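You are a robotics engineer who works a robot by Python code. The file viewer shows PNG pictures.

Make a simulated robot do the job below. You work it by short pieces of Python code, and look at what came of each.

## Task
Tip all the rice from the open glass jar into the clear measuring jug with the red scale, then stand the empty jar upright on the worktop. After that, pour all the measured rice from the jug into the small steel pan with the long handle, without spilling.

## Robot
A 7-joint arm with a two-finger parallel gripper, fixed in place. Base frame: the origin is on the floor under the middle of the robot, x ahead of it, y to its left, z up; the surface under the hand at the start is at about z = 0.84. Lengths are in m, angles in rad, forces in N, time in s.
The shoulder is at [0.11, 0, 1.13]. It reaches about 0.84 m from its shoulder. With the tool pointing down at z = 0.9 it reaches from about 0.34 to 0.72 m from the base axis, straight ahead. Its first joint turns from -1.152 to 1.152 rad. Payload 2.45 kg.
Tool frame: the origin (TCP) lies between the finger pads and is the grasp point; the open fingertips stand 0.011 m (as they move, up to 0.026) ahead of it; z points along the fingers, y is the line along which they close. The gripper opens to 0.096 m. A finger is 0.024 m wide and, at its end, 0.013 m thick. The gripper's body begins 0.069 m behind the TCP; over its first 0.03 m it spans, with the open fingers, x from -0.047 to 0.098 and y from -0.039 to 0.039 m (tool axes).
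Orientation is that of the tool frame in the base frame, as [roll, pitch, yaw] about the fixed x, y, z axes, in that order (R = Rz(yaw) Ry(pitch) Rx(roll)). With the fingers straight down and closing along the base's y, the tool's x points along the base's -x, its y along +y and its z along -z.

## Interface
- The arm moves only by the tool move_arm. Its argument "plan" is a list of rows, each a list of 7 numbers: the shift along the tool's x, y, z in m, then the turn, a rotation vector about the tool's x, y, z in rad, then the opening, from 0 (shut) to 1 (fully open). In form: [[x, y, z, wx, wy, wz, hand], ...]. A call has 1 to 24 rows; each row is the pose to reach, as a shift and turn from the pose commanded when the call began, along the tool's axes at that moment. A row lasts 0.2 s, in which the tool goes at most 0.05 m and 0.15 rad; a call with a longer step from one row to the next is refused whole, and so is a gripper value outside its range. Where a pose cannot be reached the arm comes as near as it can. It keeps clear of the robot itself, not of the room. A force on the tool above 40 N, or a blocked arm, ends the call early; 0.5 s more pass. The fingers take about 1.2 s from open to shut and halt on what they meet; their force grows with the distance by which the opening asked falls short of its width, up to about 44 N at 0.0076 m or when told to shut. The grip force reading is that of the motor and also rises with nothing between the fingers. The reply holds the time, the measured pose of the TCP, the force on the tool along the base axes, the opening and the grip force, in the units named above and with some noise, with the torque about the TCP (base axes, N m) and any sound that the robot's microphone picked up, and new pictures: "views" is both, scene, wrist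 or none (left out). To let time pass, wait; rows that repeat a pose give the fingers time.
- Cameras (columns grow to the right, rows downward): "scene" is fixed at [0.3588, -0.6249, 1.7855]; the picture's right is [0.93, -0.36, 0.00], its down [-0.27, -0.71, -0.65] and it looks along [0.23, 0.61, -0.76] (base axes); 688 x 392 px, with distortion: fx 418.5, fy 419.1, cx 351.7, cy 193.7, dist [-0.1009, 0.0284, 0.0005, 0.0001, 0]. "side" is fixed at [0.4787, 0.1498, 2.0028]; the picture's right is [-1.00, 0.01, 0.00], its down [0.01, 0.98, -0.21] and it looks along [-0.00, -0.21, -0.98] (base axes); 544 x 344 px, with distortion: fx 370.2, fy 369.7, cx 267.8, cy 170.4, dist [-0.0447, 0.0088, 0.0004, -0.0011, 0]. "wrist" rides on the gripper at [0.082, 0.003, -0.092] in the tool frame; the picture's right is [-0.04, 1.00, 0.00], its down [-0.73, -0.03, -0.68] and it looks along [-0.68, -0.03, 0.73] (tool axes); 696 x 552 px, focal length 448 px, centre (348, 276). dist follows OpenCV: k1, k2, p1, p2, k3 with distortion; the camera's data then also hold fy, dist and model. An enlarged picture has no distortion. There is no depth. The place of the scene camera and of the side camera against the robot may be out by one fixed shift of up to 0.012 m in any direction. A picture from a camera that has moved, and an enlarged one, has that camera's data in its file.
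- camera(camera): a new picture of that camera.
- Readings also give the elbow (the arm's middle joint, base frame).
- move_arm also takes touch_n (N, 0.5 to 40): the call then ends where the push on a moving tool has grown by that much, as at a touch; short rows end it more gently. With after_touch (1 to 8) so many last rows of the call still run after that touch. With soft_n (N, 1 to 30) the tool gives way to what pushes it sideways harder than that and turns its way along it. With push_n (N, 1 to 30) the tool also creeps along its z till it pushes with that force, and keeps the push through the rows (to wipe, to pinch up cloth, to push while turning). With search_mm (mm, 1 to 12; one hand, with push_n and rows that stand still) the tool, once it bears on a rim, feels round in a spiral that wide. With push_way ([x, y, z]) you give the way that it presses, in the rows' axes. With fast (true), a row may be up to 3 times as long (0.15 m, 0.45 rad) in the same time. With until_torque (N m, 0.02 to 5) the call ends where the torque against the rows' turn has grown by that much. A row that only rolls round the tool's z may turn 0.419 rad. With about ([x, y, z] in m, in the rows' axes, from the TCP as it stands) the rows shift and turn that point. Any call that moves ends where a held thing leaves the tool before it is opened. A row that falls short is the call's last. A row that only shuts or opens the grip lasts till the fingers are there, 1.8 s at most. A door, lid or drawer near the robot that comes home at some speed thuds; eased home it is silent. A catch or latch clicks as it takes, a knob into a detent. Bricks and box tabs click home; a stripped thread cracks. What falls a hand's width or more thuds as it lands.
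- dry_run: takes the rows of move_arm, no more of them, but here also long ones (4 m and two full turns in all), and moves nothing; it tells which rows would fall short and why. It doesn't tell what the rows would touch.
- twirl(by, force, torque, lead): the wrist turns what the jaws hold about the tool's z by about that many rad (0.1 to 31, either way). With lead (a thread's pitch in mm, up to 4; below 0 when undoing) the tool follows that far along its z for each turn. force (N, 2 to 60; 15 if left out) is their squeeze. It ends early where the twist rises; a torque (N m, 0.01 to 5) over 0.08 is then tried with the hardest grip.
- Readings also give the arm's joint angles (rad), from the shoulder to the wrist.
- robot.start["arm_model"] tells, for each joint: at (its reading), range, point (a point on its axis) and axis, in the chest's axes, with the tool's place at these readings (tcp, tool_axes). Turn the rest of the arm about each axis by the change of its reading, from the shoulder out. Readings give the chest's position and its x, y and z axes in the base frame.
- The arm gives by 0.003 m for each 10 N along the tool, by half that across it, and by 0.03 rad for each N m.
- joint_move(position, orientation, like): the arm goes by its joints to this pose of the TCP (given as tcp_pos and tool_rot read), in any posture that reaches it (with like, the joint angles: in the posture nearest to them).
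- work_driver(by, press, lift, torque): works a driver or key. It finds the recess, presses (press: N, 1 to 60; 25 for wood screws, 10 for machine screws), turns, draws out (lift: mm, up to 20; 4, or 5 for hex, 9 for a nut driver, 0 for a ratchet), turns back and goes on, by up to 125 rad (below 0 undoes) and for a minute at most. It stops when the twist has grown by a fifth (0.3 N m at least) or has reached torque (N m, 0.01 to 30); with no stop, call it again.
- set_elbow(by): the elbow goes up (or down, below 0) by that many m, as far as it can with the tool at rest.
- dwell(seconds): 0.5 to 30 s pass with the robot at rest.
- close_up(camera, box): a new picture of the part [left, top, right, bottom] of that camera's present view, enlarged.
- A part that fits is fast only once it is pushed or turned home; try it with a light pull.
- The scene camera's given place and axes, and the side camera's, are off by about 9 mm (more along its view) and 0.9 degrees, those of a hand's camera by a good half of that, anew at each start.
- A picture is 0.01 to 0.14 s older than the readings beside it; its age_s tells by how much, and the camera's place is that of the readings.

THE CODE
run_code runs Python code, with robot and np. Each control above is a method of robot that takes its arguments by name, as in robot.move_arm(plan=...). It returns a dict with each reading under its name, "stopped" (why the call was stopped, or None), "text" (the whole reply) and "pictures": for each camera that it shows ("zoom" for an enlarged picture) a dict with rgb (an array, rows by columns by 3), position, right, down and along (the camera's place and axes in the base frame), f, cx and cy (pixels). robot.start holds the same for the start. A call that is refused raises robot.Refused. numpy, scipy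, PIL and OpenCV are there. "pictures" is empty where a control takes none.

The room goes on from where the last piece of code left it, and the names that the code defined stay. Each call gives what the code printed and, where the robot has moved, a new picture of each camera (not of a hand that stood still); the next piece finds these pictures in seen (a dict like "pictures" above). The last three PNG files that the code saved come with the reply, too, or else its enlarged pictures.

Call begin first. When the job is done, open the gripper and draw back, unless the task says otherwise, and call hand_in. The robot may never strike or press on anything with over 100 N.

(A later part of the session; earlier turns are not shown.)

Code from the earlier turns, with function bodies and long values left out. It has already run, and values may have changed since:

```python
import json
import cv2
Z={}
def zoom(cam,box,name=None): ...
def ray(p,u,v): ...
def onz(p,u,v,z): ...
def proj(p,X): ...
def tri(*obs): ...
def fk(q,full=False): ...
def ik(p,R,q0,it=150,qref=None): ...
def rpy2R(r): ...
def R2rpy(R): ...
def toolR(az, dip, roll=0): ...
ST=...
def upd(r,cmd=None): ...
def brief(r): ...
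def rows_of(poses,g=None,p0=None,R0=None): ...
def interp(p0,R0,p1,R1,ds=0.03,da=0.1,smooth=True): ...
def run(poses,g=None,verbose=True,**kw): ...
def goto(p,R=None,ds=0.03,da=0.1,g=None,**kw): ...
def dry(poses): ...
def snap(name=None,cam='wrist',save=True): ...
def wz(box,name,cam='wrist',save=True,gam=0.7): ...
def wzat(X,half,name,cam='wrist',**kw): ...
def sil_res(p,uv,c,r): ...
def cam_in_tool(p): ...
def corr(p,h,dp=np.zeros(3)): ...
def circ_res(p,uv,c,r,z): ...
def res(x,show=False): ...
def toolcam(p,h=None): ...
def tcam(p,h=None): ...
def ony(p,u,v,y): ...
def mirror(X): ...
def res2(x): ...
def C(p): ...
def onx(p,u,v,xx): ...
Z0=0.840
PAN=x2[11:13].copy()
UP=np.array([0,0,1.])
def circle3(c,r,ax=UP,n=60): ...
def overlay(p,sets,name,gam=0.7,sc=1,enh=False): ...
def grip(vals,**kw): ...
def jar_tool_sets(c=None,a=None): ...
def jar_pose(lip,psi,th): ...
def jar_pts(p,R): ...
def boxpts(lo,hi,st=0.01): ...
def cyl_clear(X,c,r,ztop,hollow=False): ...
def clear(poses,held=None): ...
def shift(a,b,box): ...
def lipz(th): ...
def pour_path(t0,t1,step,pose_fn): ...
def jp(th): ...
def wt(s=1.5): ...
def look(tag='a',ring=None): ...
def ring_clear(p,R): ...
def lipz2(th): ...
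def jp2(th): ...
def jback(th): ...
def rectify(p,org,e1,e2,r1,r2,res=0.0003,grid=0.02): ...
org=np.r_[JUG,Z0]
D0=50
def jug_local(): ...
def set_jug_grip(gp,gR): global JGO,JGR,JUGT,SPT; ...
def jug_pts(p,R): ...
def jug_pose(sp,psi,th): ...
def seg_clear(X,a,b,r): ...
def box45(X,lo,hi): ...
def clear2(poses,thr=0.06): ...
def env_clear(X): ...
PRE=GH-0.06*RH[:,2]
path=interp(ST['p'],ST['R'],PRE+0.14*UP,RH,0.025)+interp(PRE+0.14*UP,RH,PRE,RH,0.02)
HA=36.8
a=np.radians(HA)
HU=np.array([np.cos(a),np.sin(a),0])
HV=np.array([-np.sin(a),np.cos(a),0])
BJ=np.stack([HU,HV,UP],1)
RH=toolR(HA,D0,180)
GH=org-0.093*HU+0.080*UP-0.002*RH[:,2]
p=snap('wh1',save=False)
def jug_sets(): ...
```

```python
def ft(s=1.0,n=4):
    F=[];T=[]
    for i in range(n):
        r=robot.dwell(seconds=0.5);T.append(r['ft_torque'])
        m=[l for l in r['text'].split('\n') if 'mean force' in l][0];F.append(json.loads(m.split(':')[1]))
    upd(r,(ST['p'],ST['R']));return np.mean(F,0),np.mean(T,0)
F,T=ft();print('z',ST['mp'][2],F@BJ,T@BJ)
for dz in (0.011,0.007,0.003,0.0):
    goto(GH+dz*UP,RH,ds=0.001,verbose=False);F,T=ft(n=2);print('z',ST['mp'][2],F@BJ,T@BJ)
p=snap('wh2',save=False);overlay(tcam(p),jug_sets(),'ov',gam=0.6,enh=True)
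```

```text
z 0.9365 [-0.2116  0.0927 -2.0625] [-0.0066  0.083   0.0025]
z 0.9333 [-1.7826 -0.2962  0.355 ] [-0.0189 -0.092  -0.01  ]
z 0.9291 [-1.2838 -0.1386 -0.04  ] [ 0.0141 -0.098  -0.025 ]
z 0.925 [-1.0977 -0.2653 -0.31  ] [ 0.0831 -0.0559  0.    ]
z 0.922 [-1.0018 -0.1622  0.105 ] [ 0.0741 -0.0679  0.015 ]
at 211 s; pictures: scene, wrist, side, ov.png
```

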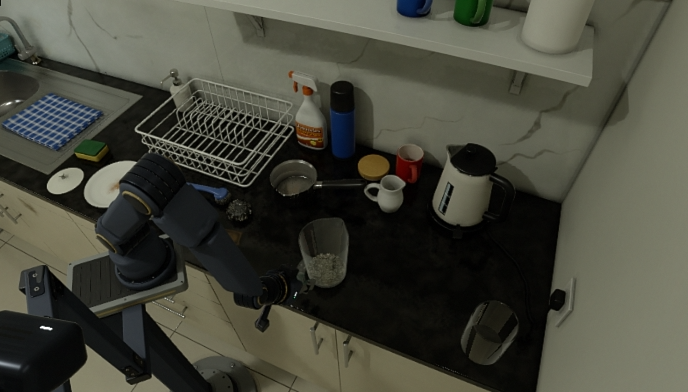

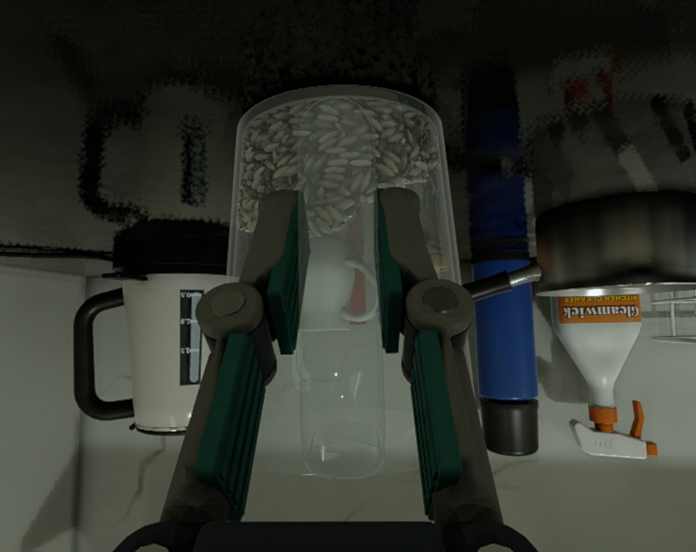

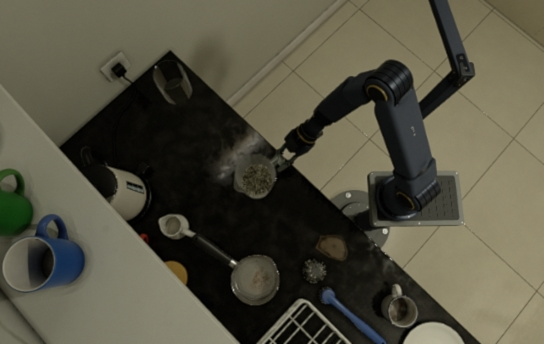

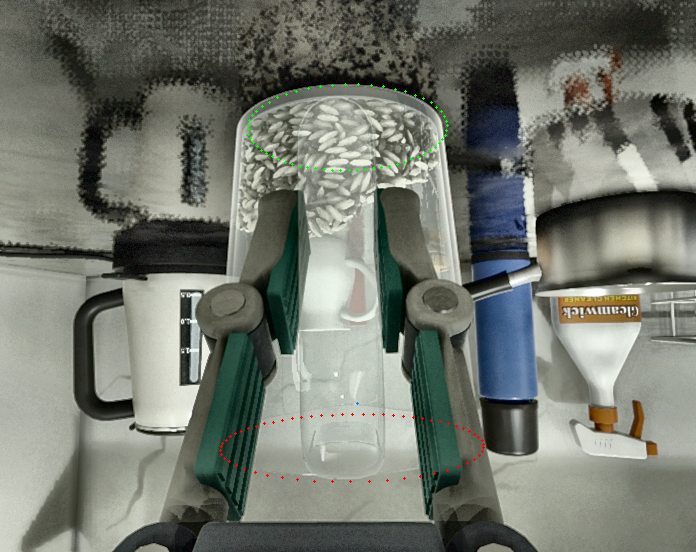

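```python
grip([0.15,0.22,0.3,0.42])
p=snap('wh3',save=False)
GH2=org-0.089*HU+0.130*UP
goto(GH-0.01*HU,ds=0.005,verbose=False)
goto(GH2-0.01*HU,ds=0.008,touch_n=3,verbose=False)
goto(GH2,ds=0.004,touch_n=3)
grip([0.32,0.26,0.22,0.17,0.1,0.0,0.0])
set_jug_grip(GH2,RH)
snap('wh0',save=False)
wzat(GH2,0.06,'sd_a','side')
for dz in (0.003,0.006,0.012):
    goto(GH2+dz*UP,RH,ds=0.001,verbose=False);F,T=ft(n=2);print('z',ST['mp'][2],F@BJ,T@BJ)
p=snap('wh1',save=False)
overlay(tcam(Z['wh0']),jug_sets(),'ov0',gam=0.6,enh=True)
overlay(tcam(p),jug_sets(),'ov',gam=0.6,enh=True)
```

```text
t 212.8 pos [0.4325, -0.1261, 0.922] rot [3.132, 0.701, -2.501] F [-0.7, 0.0, -0.6] T [-0.04, 0.01, -0.01] gap 0.0404 ff 0.1 q [0.888, 0.639, 0.119, 2.307, 1.435, 0.632, -2.81] stop None
   > mean force: [-0.33, -0.29, -0.08]
   > joints allow a turn about the tool's z of: [5.76, -0.175]
t 217.6 pos [0.4386, -0.1235, 0.9694] rot [3.132, 0.701, -2.501] F [0.3, -0.3, -0.9] T [-0.01, 0.0, 0.03] gap 0.0404 ff 0.1 q [0.85, 0.476, 0.096, 2.314, 1.283, 0.681, -2.573] stop None
   > joints allow a turn about the tool's z of: [5.585, -0.524]
t 220.2 pos [0.4389, -0.1235, 0.9695] rot [3.132, 0.701, -2.506] F [1.3, -0.3, 0.4] T [0.02, 0.07, -0.04] gap 0.0212 ff 43.2 q [0.848, 0.476, 0.096, 2.313, 1.279, 0.681, -2.564] stop None
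   > mean force: [0.32, -0.22, 0.16]
   > joints allow a turn about the tool's z of: [5.585, -0.524]
z 0.9712 [-0.1873  0.2088 -3.435 ] [0.0287 0.272  0.04  ]
z 0.9738 [-0.2398 -0.1453 -3.065 ] [-0.0043  0.253  -0.015 ]
z 0.9817 [-0.04   0.005 -3.615] [0.0336 0.287  0.01  ]
at 228 s; pictures: scene, wrist, side, sd_a.png, ov0.png, ov.png
```

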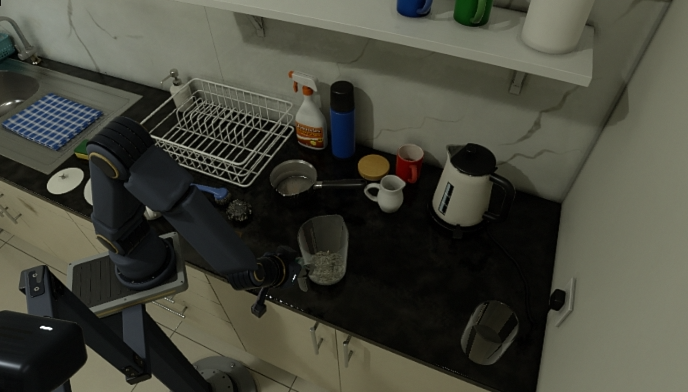

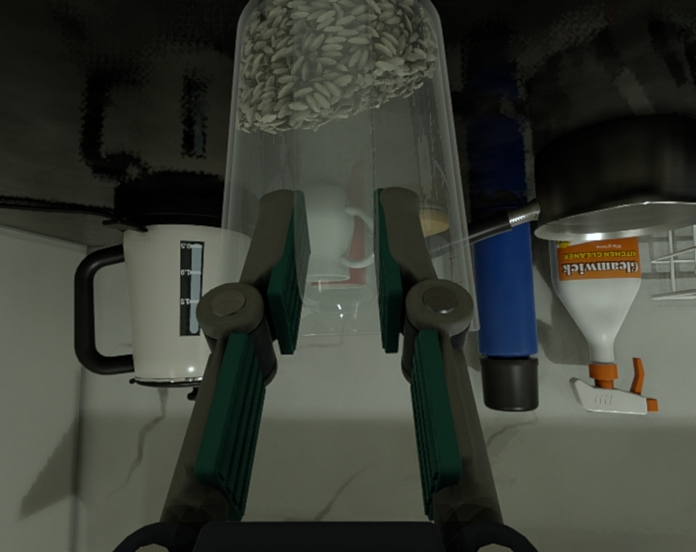

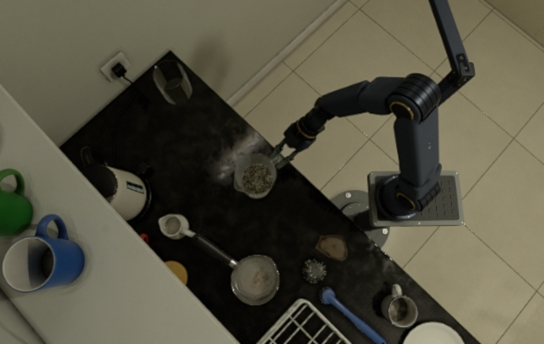

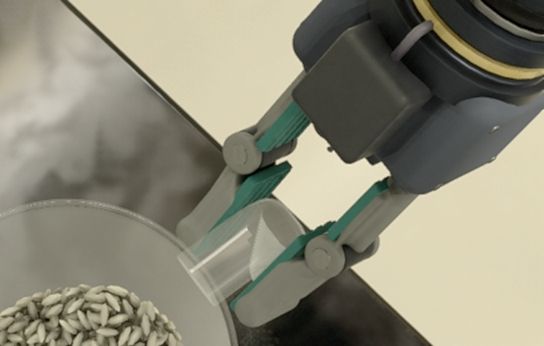

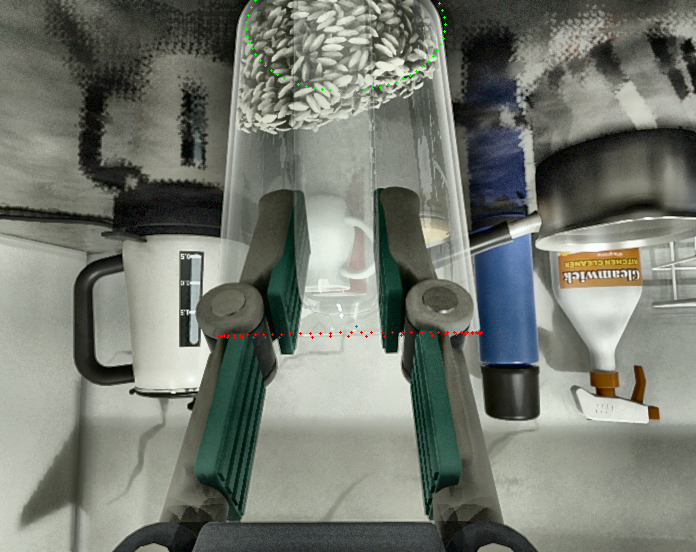

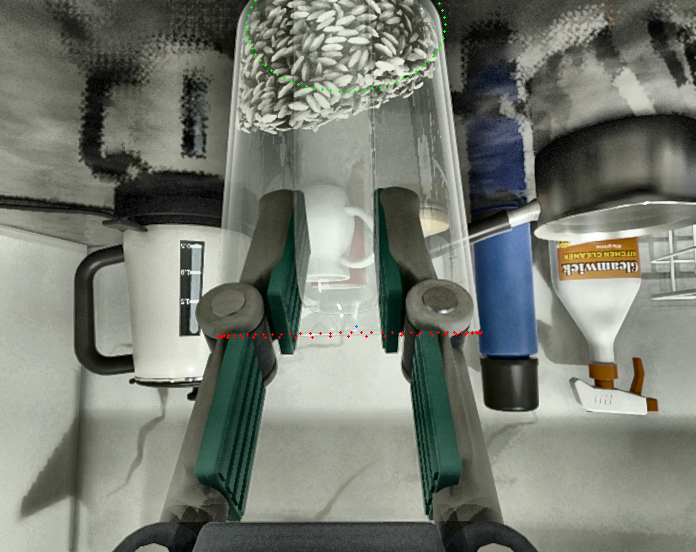

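```python
def ecc(a,b,box):
    x0,y0,x1,y1=box
    A=cv2.GaussianBlur(cv2.cvtColor(a,cv2.COLOR_RGB2GRAY).astype(np.float32),(0,0),1)[y0:y1,x0:x1];B=cv2.GaussianBlur(cv2.cvtColor(b,cv2.COLOR_RGB2GRAY).astype(np.float32),(0,0),1)[y0:y1,x0:x1]
    M=np.eye(2,3,dtype=np.float32)
    try: cc,M=cv2.findTransformECC(A,B,M,cv2.MOTION_TRANSLATION,(3,100,1e-5))
    except Exception as e: return None
    return np.round(M[:,2],2),round(cc,3)
RB=(260,15,420,90)
print('slip so far',ecc(Z['wh0']['rgb'],Z['wh1']['rgb'],RB))
Rt=toolR(HA,D0+3,180)
goto(GH2+0.012*UP,Rt,ds=0.002,da=0.01,verbose=False)
dz=0.0095
while dz>-0.001:
    goto(GH2+dz*UP,Rt,ds=0.001,verbose=False);F,T=ft(n=2);p=snap('wt',save=False)
    print(round(dz,4),'z',ST['mp'][2],F@BJ,T@BJ,ecc(Z['wh1']['rgb'],p['rgb'],RB))
    if T@HV<-0.45 or F[2]>6: break
    dz-=0.0008
F,T=ft(n=6);p=snap('wt',save=False);print('hold',F@BJ,T@BJ,ecc(Z['wh1']['rgb'],p['rgb'],RB))
goto(GH2+0.015*UP,Rt,ds=0.002,verbose=False)
F,T=ft(n=4);p=snap('wt',save=False);print('free',F@BJ,T@BJ,ecc(Z['wh1']['rgb'],p['rgb'],RB))
```

```text
slip so far (array([-0.09, -0.28], dtype=float32), 0.969)
0.0095 z 0.9791 [-0.0983  0.2109 -3.565 ] [ 0.0237  0.257  -0.005 ] (array([-0.02,  0.12], dtype=float32), 0.973)
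0.0087 z 0.9781 [ 0.1789  0.0722 -3.115 ] [ 0.0177  0.249  -0.035 ] (array([-0.01,  0.1 ], dtype=float32), 0.973)
0.0079 z 0.9763 [-0.088   0.0159 -3.21  ] [-0.0063  0.242   0.    ] (array([-0.05,  0.09], dtype=float32), 0.973)
0.0071 z 0.9763 [-0.0519 -0.1111 -3.05  ] [0.0237 0.257  0.005 ] (array([-0.04,  0.07], dtype=float32), 0.974)
0.0063 z 0.9768 [-0.2947 -0.2104 -3.4   ] [-0.0063  0.242  -0.035 ] (array([-0.05,  0.09], dtype=float32), 0.973)
0.0055 z 0.9753 [-0.3608 -0.1734 -2.895 ] [ 0.0048  0.165  -0.025 ] (array([-0.09,  0.07], dtype=float32), 0.975)
0.0047 z 0.9749 [-0.6078 -0.1947 -1.315 ] [-0.0121  0.059  -0.01  ] (array([-0.09,  0.05], dtype=float32), 0.977)
0.0039 z 0.9751 [ 0.3521 -0.0636 -1.215 ] [ 0.0072 -0.124  -0.005 ] (array([-0.05,  0.03], dtype=float32), 0.982)
0.0031 z 0.9742 [0.1675 0.3742 0.155 ] [ 0.0813 -0.2669  0.06  ] (array([0.01, 0.08], dtype=float32), 0.986)
0.0023 z 0.9739 [-0.6575  0.3982  1.93  ] [ 0.0675 -0.3689  0.035 ] (array([0.09, 0.1 ], dtype=float32), 0.984)
0.0015 z 0.9722 [-1.7547  0.5509  3.895 ] [ 0.0755 -0.4249  0.025 ] (array([0.39, 0.46], dtype=float32), 0.936)
0.0007 z 0.9722 [-1.6461  0.045   3.37  ] [ 0.0415 -0.4119  0.055 ] (array([0.5 , 0.59], dtype=float32), 0.97)
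-0.0001 z 0.9721 [-2.2391  0.0703  4.84  ] [ 0.0106 -0.47    0.    ] (array([0.75, 1.05], dtype=float32), 0.983)
hold [-2.246  -0.2451  4.5717] [ 0.0162 -0.4596 -0.0183] (array([0.89, 1.25], dtype=float32), 0.965)
free [ 0.0876 -0.0624 -3.3375] [ 0.0177  0.224  -0.005 ] (array([0.93, 1.38], dtype=float32), 0.931)
at 258 s; pictures: scene, wrist, side
```

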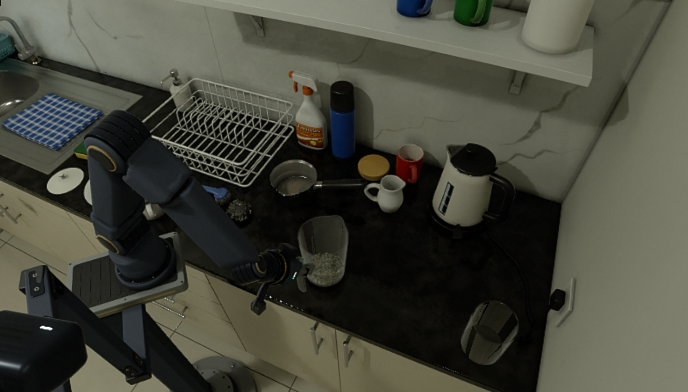

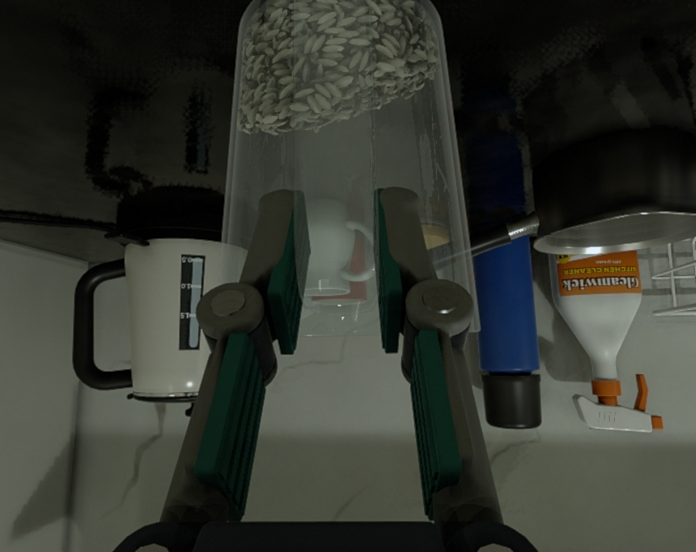

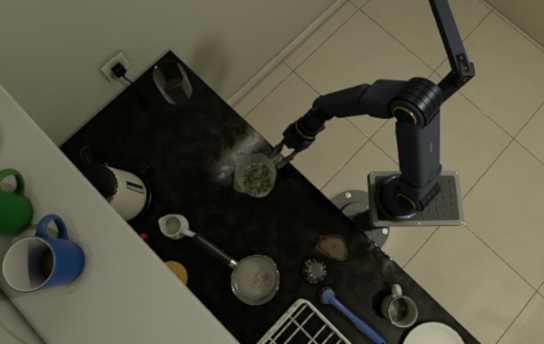

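```python
set_jug_grip(GH2,RH)
def spz(th): return np.interp(th,[40,55,70,80,90,100,115,135],[1.03,0.985,0.945,0.927,0.914,0.909,0.909,0.915])
for psi in (112,122,132):
    P2=np.array([np.cos(np.radians(psi)),np.sin(np.radians(psi)),0]);q=np.array([-0.2,0.5,0,1.3,0,1.3,-1.5]);print('psi',psi)
    for th in (40,55,70,80,90,100,115,125,135):
        p,R=jug_pose(np.r_[PAN,spz(th)]-0.018*P2,psi,th)
        for (pp,RR) in interp(*fk(q),p,R,0.02,0.1): q,e=ik(pp,RR,q)
        print(th,np.round(q,2),round(e,4),'wrist',np.round(fk(q,True)[2][5],3),clear2([(p,R)],0.05))
```

```text
psi 112
40 [-0.15  0.49  0.05  1.38 -0.02  1.27 -1.76] 0.0 wrist [0.572 0.084 1.341] {'jug-panhandle': 0.041}
55 [-0.37  0.48 -0.02  1.47 -0.27  1.2  -1.49] 0.0 wrist [0.54  0.163 1.319] {'hand-shelf': 0.035, 'jug-panhandle': 0.04}
70 [-0.61  0.54 -0.08  1.51 -0.51  1.23 -1.21] 0.0 wrist [0.507 0.245 1.28 ] {'hand-shelf': 0.033, 'jug-pan': 0.032, 'jug-panhandle': 0.032}
80 [-0.75  0.62 -0.11  1.49 -0.63  1.31 -1.05] 0.0 wrist [0.485 0.298 1.25 ] {'jug-pan': 0.024, 'jug-panhandle': 0.027}
90 [-0.87  0.72 -0.14  1.43 -0.72  1.42 -0.94] 0.0 wrist [0.465 0.349 1.215] {'jug-pan': 0.019, 'jug-panhandle': 0.023}
100 [-0.97  0.84 -0.17  1.34 -0.78  1.56 -0.87] 0.0 wrist [0.446 0.395 1.179] {'jug-pan': 0.022, 'jug-panhandle': 0.026}
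115 [-1.08  1.06 -0.22  1.15 -0.86  1.77 -0.85] 0.0 wrist [0.422 0.454 1.117] {'jug-pan': 0.032, 'jug-panhandle': 0.036}
125 [-1.09  1.21 -0.16  0.99 -0.98  1.95 -0.86] 0.0 wrist [0.41  0.484 1.071] {'hand-rack': 0.036, 'jug-pan': 0.031, 'jug-panhandle': 0.043}
135 [-1.09  1.28 -0.14  0.99 -1.1   1.98 -0.83] 0.032 wrist [0.404 0.48  1.027] {'hand-rack': 0.0, 'jug-pan': 0.03, 'jug-panhandle': 0.047, 'jug-rack': 0.045}
psi 122
40 [-0.15  0.58  0.08  1.24 -0.05  1.33 -1.9 ] 0.0 wrist [0.595 0.097 1.341] {'hand-shelf': 0.047, 'jug-panhandle': 0.023}
55 [-0.36  0.51  0.01  1.41 -0.28  1.18 -1.66] 0.0 wrist [0.55  0.169 1.319] {'hand-shelf': 0.025, 'jug-panhandle': 0.019}
70 [-0.61  0.53 -0.07  1.53 -0.54  1.14 -1.34] 0.0 wrist [0.503 0.243 1.28 ] {'hand-shelf': 0.033, 'jug-pan': 0.032, 'jug-panhandle': 0.018}
80 [-0.76  0.58 -0.12  1.56 -0.69  1.19 -1.15] 0.0 wrist [0.473 0.292 1.25 ] {'jug-pan': 0.024, 'jug-panhandle': 0.019}
90 [-0.9   0.66 -0.16  1.55 -0.79  1.28 -0.99] 0.0 wrist [0.444 0.339 1.215] {'jug-pan': 0.019, 'jug-panhandle': 0.02}
100 [-1.01  0.76 -0.19  1.5  -0.87  1.4  -0.88] 0.0 wrist [0.417 0.381 1.179] {'jug-pan': 0.022, 'jug-panhandle': 0.024}
115 [-1.09  0.94 -0.13  1.38 -1.    1.65 -0.77] 0.0 wrist [0.384 0.434 1.117] {'jug-pan': 0.032, 'jug-panhandle': 0.035}
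125 [-1.09  1.07 -0.04  1.27 -1.11  1.84 -0.72] 0.0 wrist [0.367 0.462 1.071] {'hand-rack': 0.036, 'jug-pan': 0.031, 'jug-panhandle': 0.043}
135 [-1.09  1.2   0.01  1.19 -1.23  1.98 -0.7 ] 0.0095 wrist [0.356 0.474 1.022] {'hand-rack': 0.0, 'jug-pan': 0.03, 'jug-panhandle': 0.048, 'jug-rack': 0.047}
psi 132
40 [-0.16  0.66  0.12  1.09 -0.07  1.39 -2.04] 0.0 wrist [0.616 0.113 1.341] {'hand-shelf': 0.021, 'jug-panhandle': 0.013}
55 [-0.35  0.55  0.04  1.36 -0.29  1.16 -1.82] 0.0 wrist [0.559 0.176 1.319] {'hand-shelf': 0.016, 'jug-panhandle': -0.0}
70 [-0.6   0.52 -0.06  1.55 -0.56  1.05 -1.48] 0.0 wrist [0.5   0.241 1.28 ] {'hand-shelf': 0.035, 'jug-pan': 0.032, 'jug-panhandle': -0.002}
80 [-0.77  0.54 -0.13  1.62 -0.74  1.06 -1.24] 0.0 wrist [0.461 0.284 1.25 ] {'jug-pan': 0.024, 'jug-panhandle': 0.004}
90 [-0.93  0.6  -0.17  1.66 -0.88  1.14 -1.03] 0.0 wrist [0.425 0.325 1.215] {'jug-pan': 0.019, 'jug-panhandle': 0.014}
100 [-1.06  0.69 -0.21  1.65 -0.97  1.25 -0.88] 0.0 wrist [0.391 0.362 1.179] {'jug-pan': 0.022, 'jug-panhandle': 0.022}
115 [-1.09  0.84 -0.07  1.59 -1.14  1.53 -0.69] 0.0 wrist [0.349 0.409 1.117] {'jug-pan': 0.032, 'jug-panhandle': 0.035}
125 [-1.09  0.97  0.03  1.52 -1.23  1.74 -0.61] 0.0 wrist [0.328 0.433 1.071] {'hand-rack': 0.036, 'jug-pan': 0.031, 'jug-panhandle': 0.043}
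135 [-1.09  1.11  0.1   1.43 -1.33  1.93 -0.56] 0.0 wrist [0.312 0.45  1.02 ] {'hand-rack': 0.0, 'jug-pan': 0.03, 'jug-panhandle': 0.048, 'jug-rack': 0.049}
at 258 s; pictures: none, as the robot has not moved
```

```python
PS2=120;P2=np.array([np.cos(np.radians(PS2)),np.sin(np.radians(PS2)),0]);FR=np.array([-0.866,-0.5,0])
def spz(th): return np.interp(th,[40,55,70,80,90,100,115,122,130,135],[1.02,0.98,0.945,0.926,0.912,0.906,0.906,0.91,0.922,0.934])
def gp(th):
    return jug_pose(np.r_[PAN,spz(th)]-0.018*P2+FR*np.interp(th,[55,72],[0.05,0.0]),PS2,th)
W1=(GH2+0.10*UP,Rt);W2=(np.array([0.48,-0.04,1.11]),toolR(75,D0+30,180));W3=gp(50)
path=interp(ST['p'],ST['R'],*W1,0.012)+interp(*W1,*W2,0.012,0.06)+interp(*W2,*W3,0.012,0.06)
print(clear2(path[8:]),W3[0])
print(clear2([gp(t) for t in range(50,131,2)]))
dry([W1,W2,W3]+[gp(t) for t in range(55,136,5)])
```

```text
{'jug-pan': 0.055} [0.538  0.0847 1.1091]
{'hand-rack': 0.032, 'hand-shelf': 0.036, 'jug-pan': 0.017, 'jug-panhandle': 0.018, 'jug-rack': 0.059}
every row is in reach
at 258 s; pictures: scene, wrist, side
```

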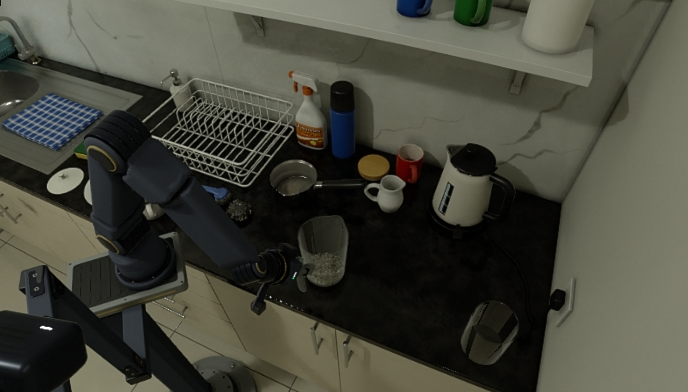

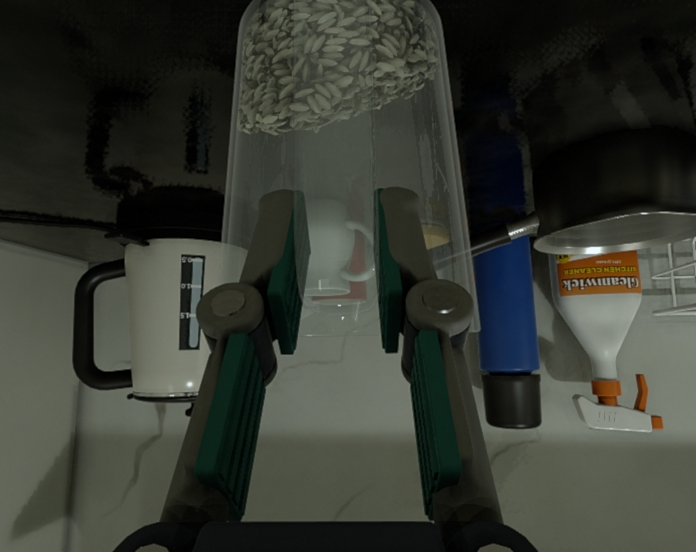

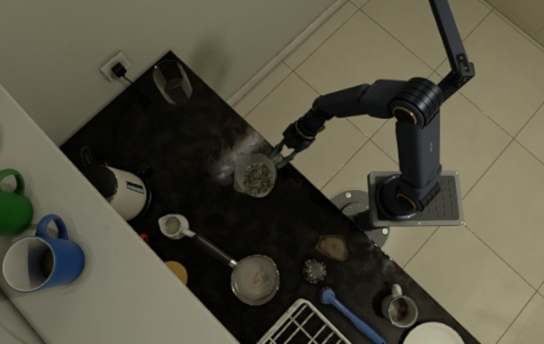

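```python
ok=run(path)
def look2():
    p=snap('wp',save=False)
    overlay(tcam(p),jug_sets(),'ov',gam=0.6)
    wzat(np.r_[PAN,0.93]-0.03*P2,0.15,'sc_a','scene');wzat(np.r_[PAN,0.92]-0.03*P2,0.13,'sd_a','side')
    print('pan centre px in wrist',proj(C(p),np.r_[PAN,0.909]),'spout px',proj(tcam(p),SPT),'elbow',ST['r']['elbow'])
wt(1);look2()
```

```text
t 269.6 pos [0.536, 0.0846, 1.1088] rot [3.141, -0.167, -1.049] F [-0.4, 0.3, -3.2] T [0.03, -0.03, 0.0] gap 0.0212 ff 43.6 q [-0.017, 0.387, 0.337, 1.621, -0.318, 1.138, -1.632] stop None
   > joints allow a turn about the tool's z of: [5.236, -1.92]
t 270.7 ['mean force: [-0.1, 0.05, -3.35]'] T [0.0, 0.03, 0.02] gap 0.0212 q [-0.019, 0.389, 0.337, 1.62, -0.318, 1.14, -1.628]
pan centre px in wrist [[293.8051 273.8843]] spout px [[355.998  325.5244]] elbow [0.2572, 0.0126, 1.419]
at 271 s; pictures: scene, wrist, side, ov.png, sc_a.png, sd_a.png
```

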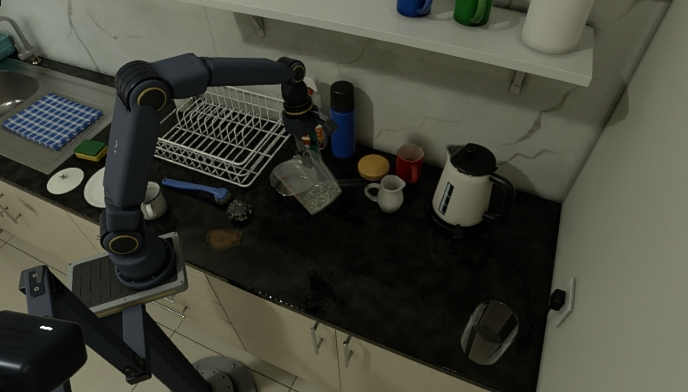

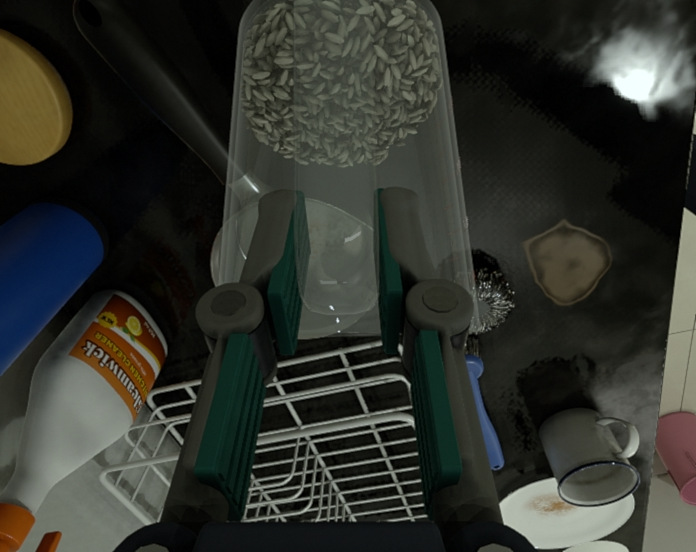

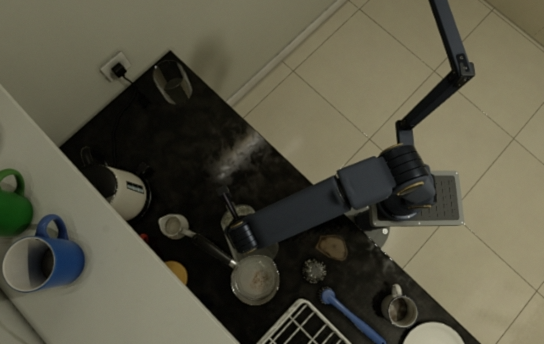

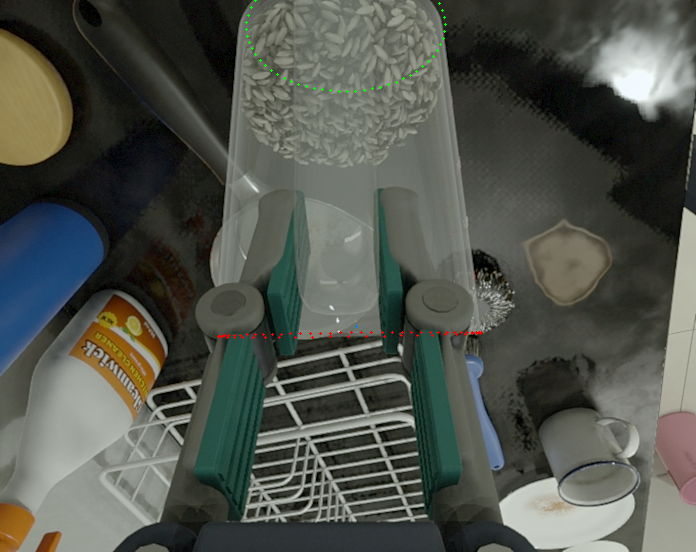

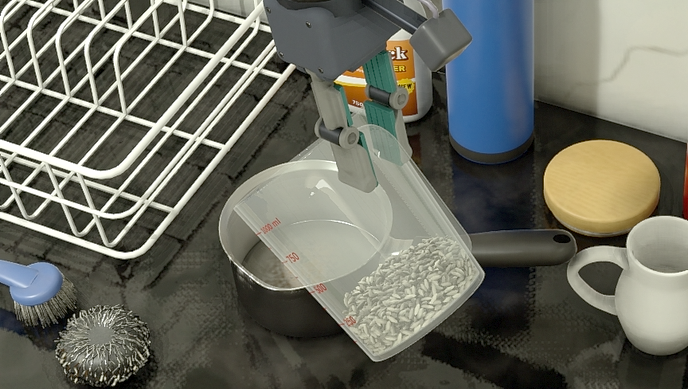

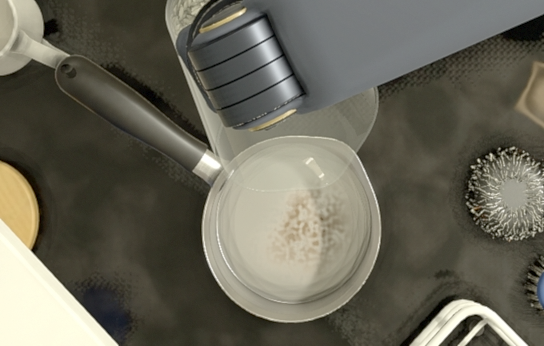

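```python
SPT=SPT+np.array([0,-0.005,0]);JUGT=JUGT+np.array([0,-0.003,0]);JGO=JGO+np.array([0,-0.003,0])
print(clear2([gp(t) for t in range(50,131,2)]))
ok=run(pour_path(50,80,1.0,gp))
wt(1);look2()
```

```text
{'hand-rack': 0.032, 'hand-shelf': 0.038, 'jug-pan': 0.017, 'jug-panhandle': 0.019, 'jug-rack': 0.059}
t 277.7 pos [0.5396, 0.1706, 1.0846] rot [-3.141, -0.693, -1.05] F [0.3, 0.2, -3.0] T [0.22, 0.13, 0.03] gap 0.0212 ff 43.4 q [-0.522, 0.581, 0.223, 1.566, -0.84, 1.3, -1.012] stop None
   > joints allow a turn about the tool's z of: [4.363, -2.094]
t 278.8 ['mean force: [0.13, -0.01, -3.36]'] T [0.19, 0.11, 0.03] gap 0.0212 q [-0.52, 0.579, 0.225, 1.566, -0.838, 1.3, -1.014]
pan centre px in wrist [[349.0622 343.8241]] spout px [[348.0665 325.637 ]] elbow [0.2804, 0.1018, 1.3856]
at 279 s; pictures: scene, wrist, side, ov.png, sc_a.png, sd_a.png
```

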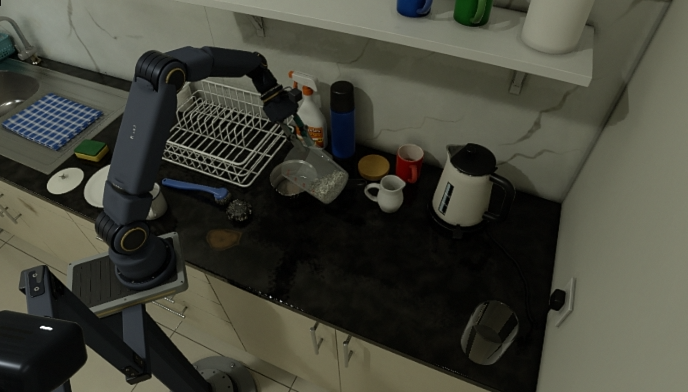

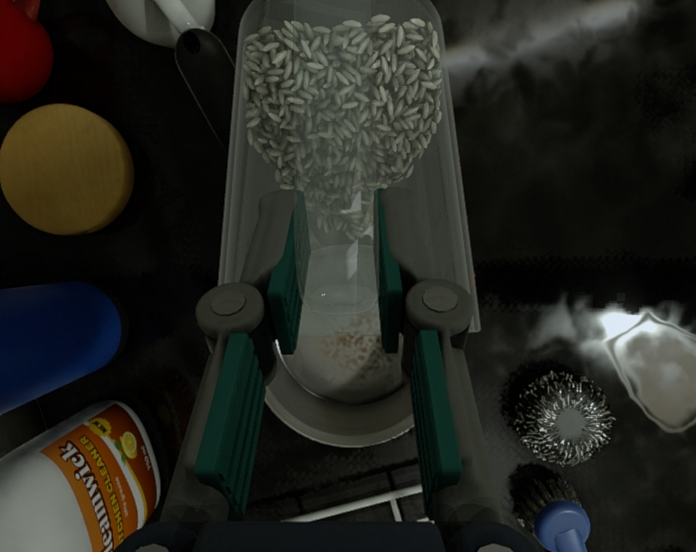

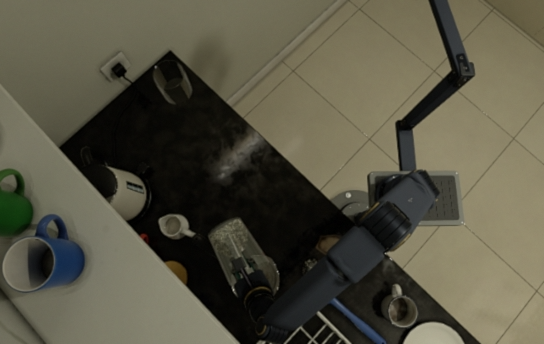

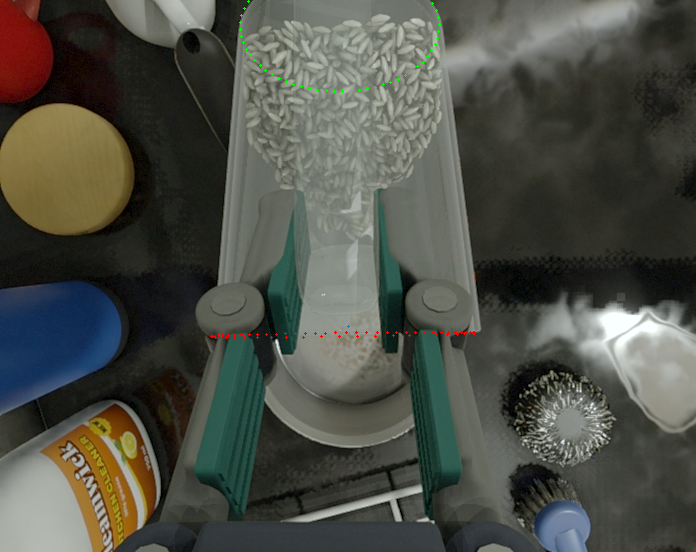

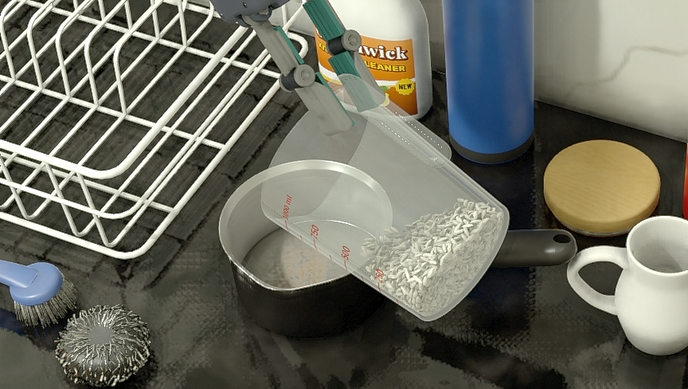

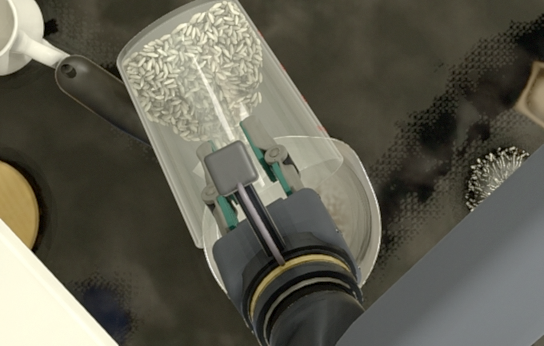

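```python
def spz(th): return np.interp(th,[40,55,70,80,90,100,110,118,124,130,135],[1.02,0.98,0.945,0.926,0.908,0.899,0.896,0.898,0.906,0.921,0.934])
print(clear2([gp(t) for t in range(80,136,2)]))
ok=run(pour_path(80,92,0.55,gp));wt(1)
if ok: ok=run(pour_path(92,100,0.35,gp));wt(1.5)
look2()
```

```text
{'hand-rack': 0.016, 'hand-shelf': 0.056, 'jug-pan': 0.012, 'jug-panhandle': 0.015, 'jug-table': 0.054, 'jug-rack': 0.056}
t 284.0 pos [0.5239, 0.1994, 1.0698] rot [-3.139, -0.901, -1.051] F [0.2, 0.2, -3.8] T [0.2, 0.11, 0.0] gap 0.0212 ff 43.1 q [-0.693, 0.688, 0.176, 1.543, -0.96, 1.435, -0.838] stop None
   > joints allow a turn about the tool's z of: [4.014, -2.269]
t 285.1 ['mean force: [-0.08, 0.16, -3.63]'] T [0.2, 0.14, -0.02] gap 0.0212 q [-0.691, 0.688, 0.176, 1.543, -0.96, 1.435, -0.838]
t 289.9 pos [0.5123, 0.2185, 1.0623] rot [-3.137, -1.038, -1.052] F [-0.6, -0.6, -3.3] T [0.26, 0.14, 0.0] gap 0.0212 ff 43.0 q [-0.794, 0.773, 0.145, 1.499, -1.016, 1.539, -0.759] stop None
   > joints allow a turn about the tool's z of: [3.84, -2.269]
t 291.4 ['mean force: [-0.04, -0.08, -3.42]'] T [0.25, 0.16, 0.01] gap 0.0212 q [-0.794, 0.773, 0.145, 1.499, -1.014, 1.539, -0.759]
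pan centre px in wrist [[346.1619 352.3669]] spout px [[348.0665 325.637 ]] elbow [0.2811, 0.1775, 1.341]
at 291 s; pictures: scene, wrist, side, ov.png, sc_a.png, sd_a.png
```

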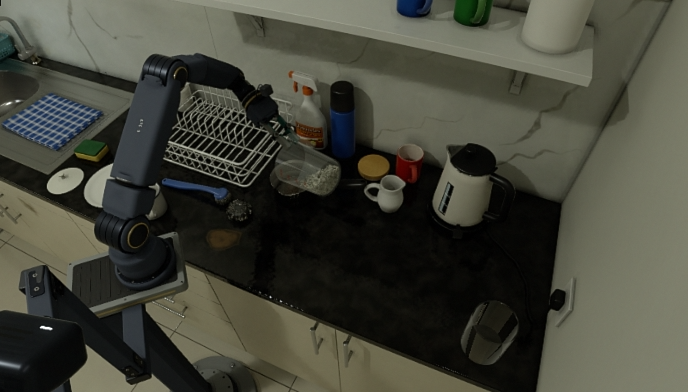

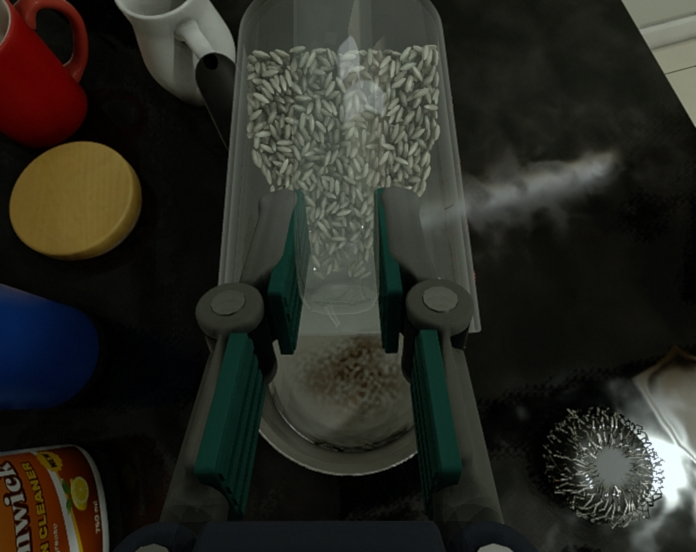

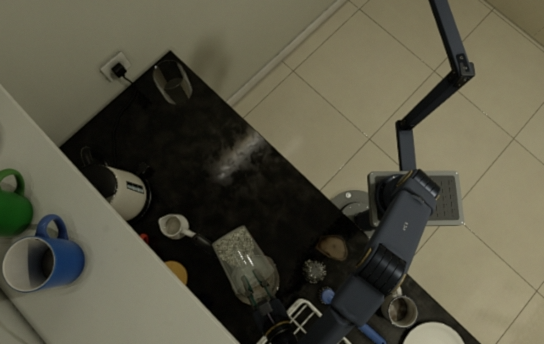

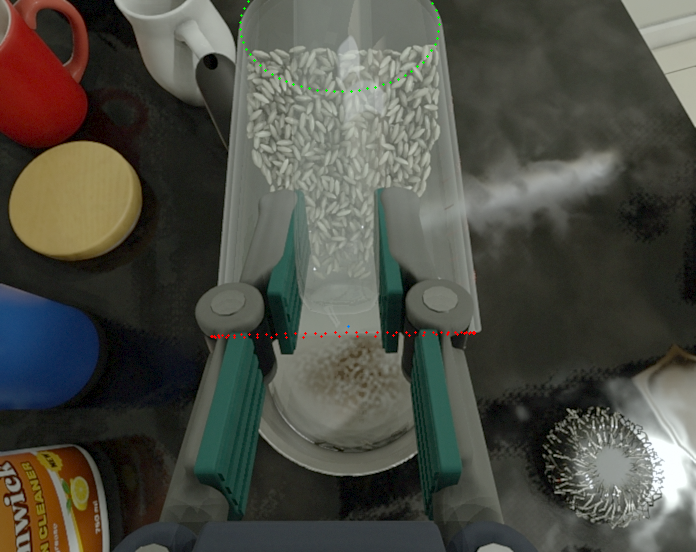

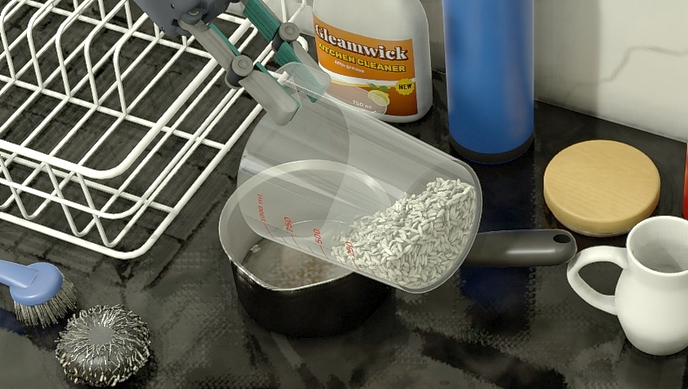

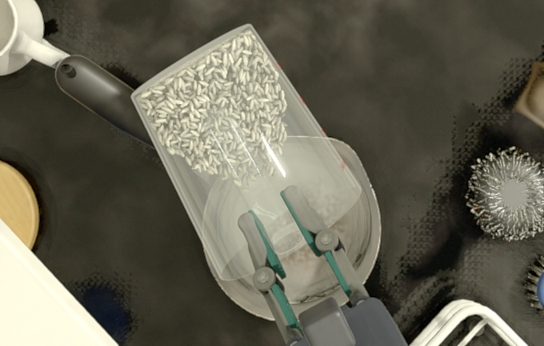

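```python
ok=run(pour_path(100,106,0.26,gp));wt(1.5)
if ok: ok=run(pour_path(106,112,0.26,gp));wt(2)
look2()
```

```text
t 296.5 pos [0.5035, 0.2344, 1.0588] rot [3.139, -1.147, -1.046] F [0.7, 0.0, -2.2] T [0.19, 0.09, 0.01] gap 0.0212 ff 43.6 q [-0.866, 0.85, 0.119, 1.447, -1.047, 1.628, -0.723] stop None
   > joints allow a turn about the tool's z of: [3.84, -2.269]
t 298.1 ['mean force: [0.13, 0.33, -2.35]'] T [0.15, 0.09, -0.06] gap 0.0212 q [-0.866, 0.848, 0.119, 1.447, -1.047, 1.628, -0.723]
t 303.2 pos [0.4953, 0.248, 1.0533] rot [3.137, -1.249, -1.044] F [0.0, 0.0, -1.5] T [0.12, 0.07, -0.02] gap 0.0212 ff 42.7 q [-0.93, 0.923, 0.093, 1.393, -1.073, 1.714, -0.7] stop None
   > joints allow a turn about the tool's z of: [3.665, -2.269]
t 305.3 ['mean force: [-0.02, -0.09, -1.57]'] T [0.12, 0.09, 0.04] gap 0.0212 q [-0.929, 0.923, 0.093, 1.393, -1.073, 1.714, -0.7]
pan centre px in wrist [[344.156  346.3876]] spout px [[348.0665 325.637 ]] elbow [0.271, 0.224, 1.3024]
at 305 s; pictures: scene, wrist, side, ov.png, sc_a.png, sd_a.png
```

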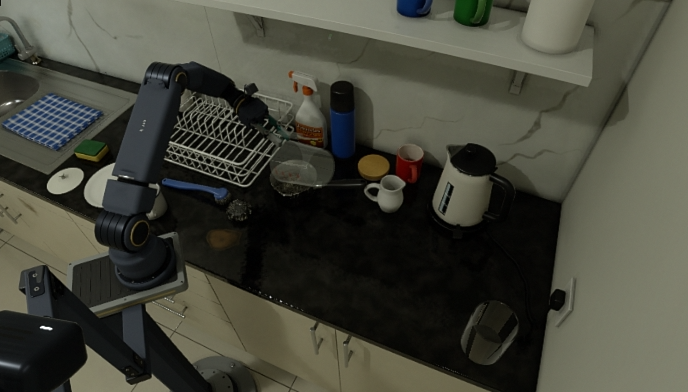

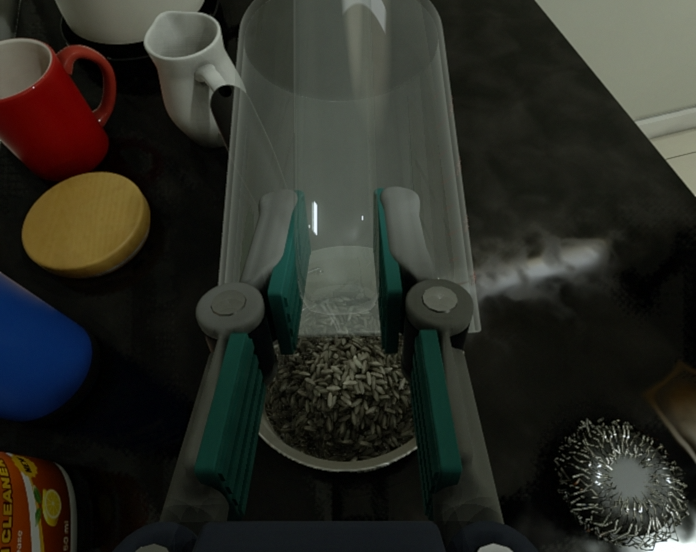

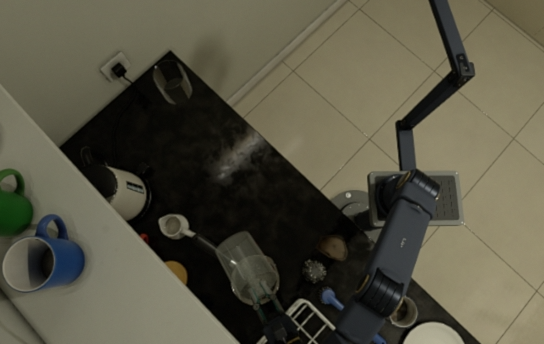

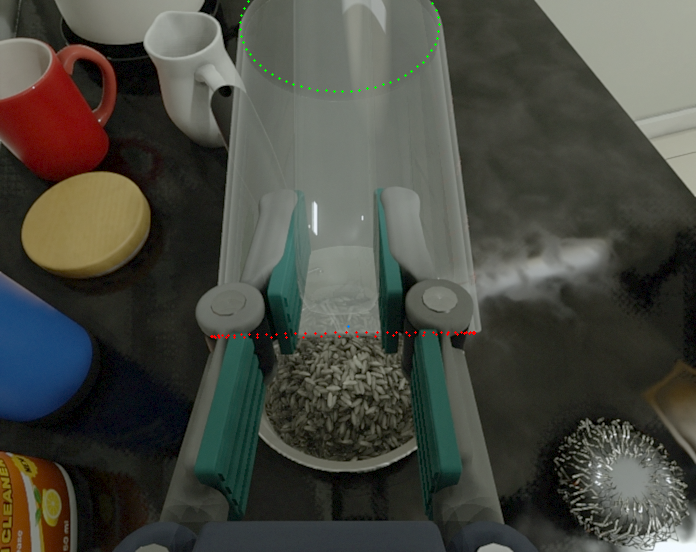

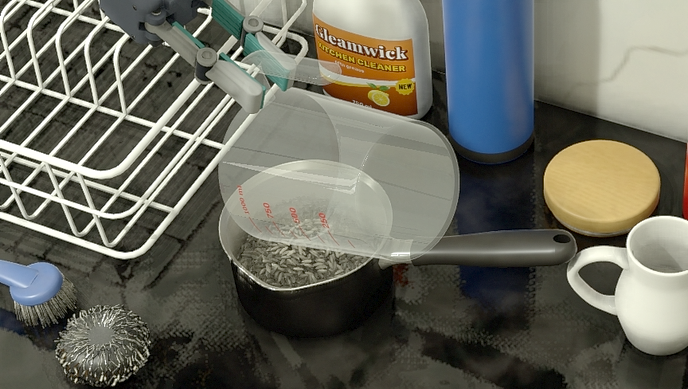

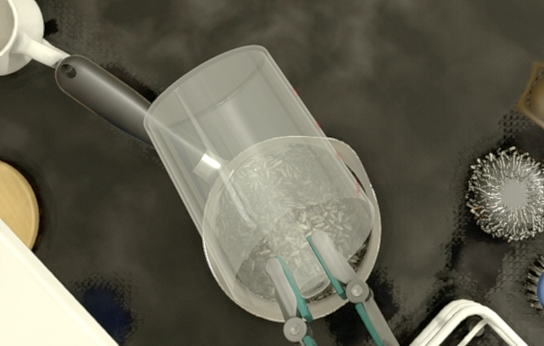

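```python
def gp_up(th,dz): 
    p,R=gp(th);return p+dz*UP,R
path=[gp_up(t,0.012*(t-112)/10) for t in np.linspace(112,122,14)[1:]]
ok=run(path);wt(1.5)
wz([250,230,440,420],'wz_spout')
back=[gp_up(t,np.interp(t,[50,75,100,122],[0,0.0,0.015,0.012])) for t in np.linspace(122,50,37)[1:]]
W1b=(GH2+0.10*UP,RH)
back+=interp(*W3,*W2,0.018,0.08)+interp(*W2,*W1b,0.018,0.08)+interp(*W1b,GH2+0.015*UP,RH,0.015)
print(clear2(back))
if ok: ok=run(back)
p=snap('wp',save=False);overlay(tcam(p),jug_sets(),'ov',gam=0.6)
wzat(np.r_[PAN,0.88],0.13,'sc_a','scene')
```

```text
t 308.3 pos [0.4825, 0.2708, 1.0623] rot [-3.123, -1.426, -1.065] F [-0.1, 0.9, -1.5] T [0.1, 0.07, -0.02] gap 0.0212 ff 42.4 q [-1.019, 1.025, 0.042, 1.292, -1.124, 1.857, -0.709] stop None
   > joints allow a turn about the tool's z of: [3.665, -2.269]
t 309.8 ['mean force: [-0.03, 0.14, -1.44]'] T [0.11, 0.08, -0.02] gap 0.0212 q [-1.019, 1.025, 0.042, 1.293, -1.124, 1.857, -0.709]
{'hand-rack': 0.05, 'hand-shelf': 0.038, 'jug-pan': 0.022, 'jug-panhandle': 0.023, 'jug-table': 0.015}
t 327.4 pos [0.4376, -0.125, 0.9859] rot [3.131, 0.7, -2.507] F [0.5, -0.6, -1.3] T [-0.03, 0.1, 0.02] gap 0.0212 ff 43.0 q [0.803, 0.424, 0.038, 2.311, 1.236, 0.723, -2.501] stop None
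   > joints allow a turn about the tool's z of: [5.585, -0.524]
at 327 s; pictures: scene, wrist, side, wz_spout.png, ov.png, sc_a.png
```

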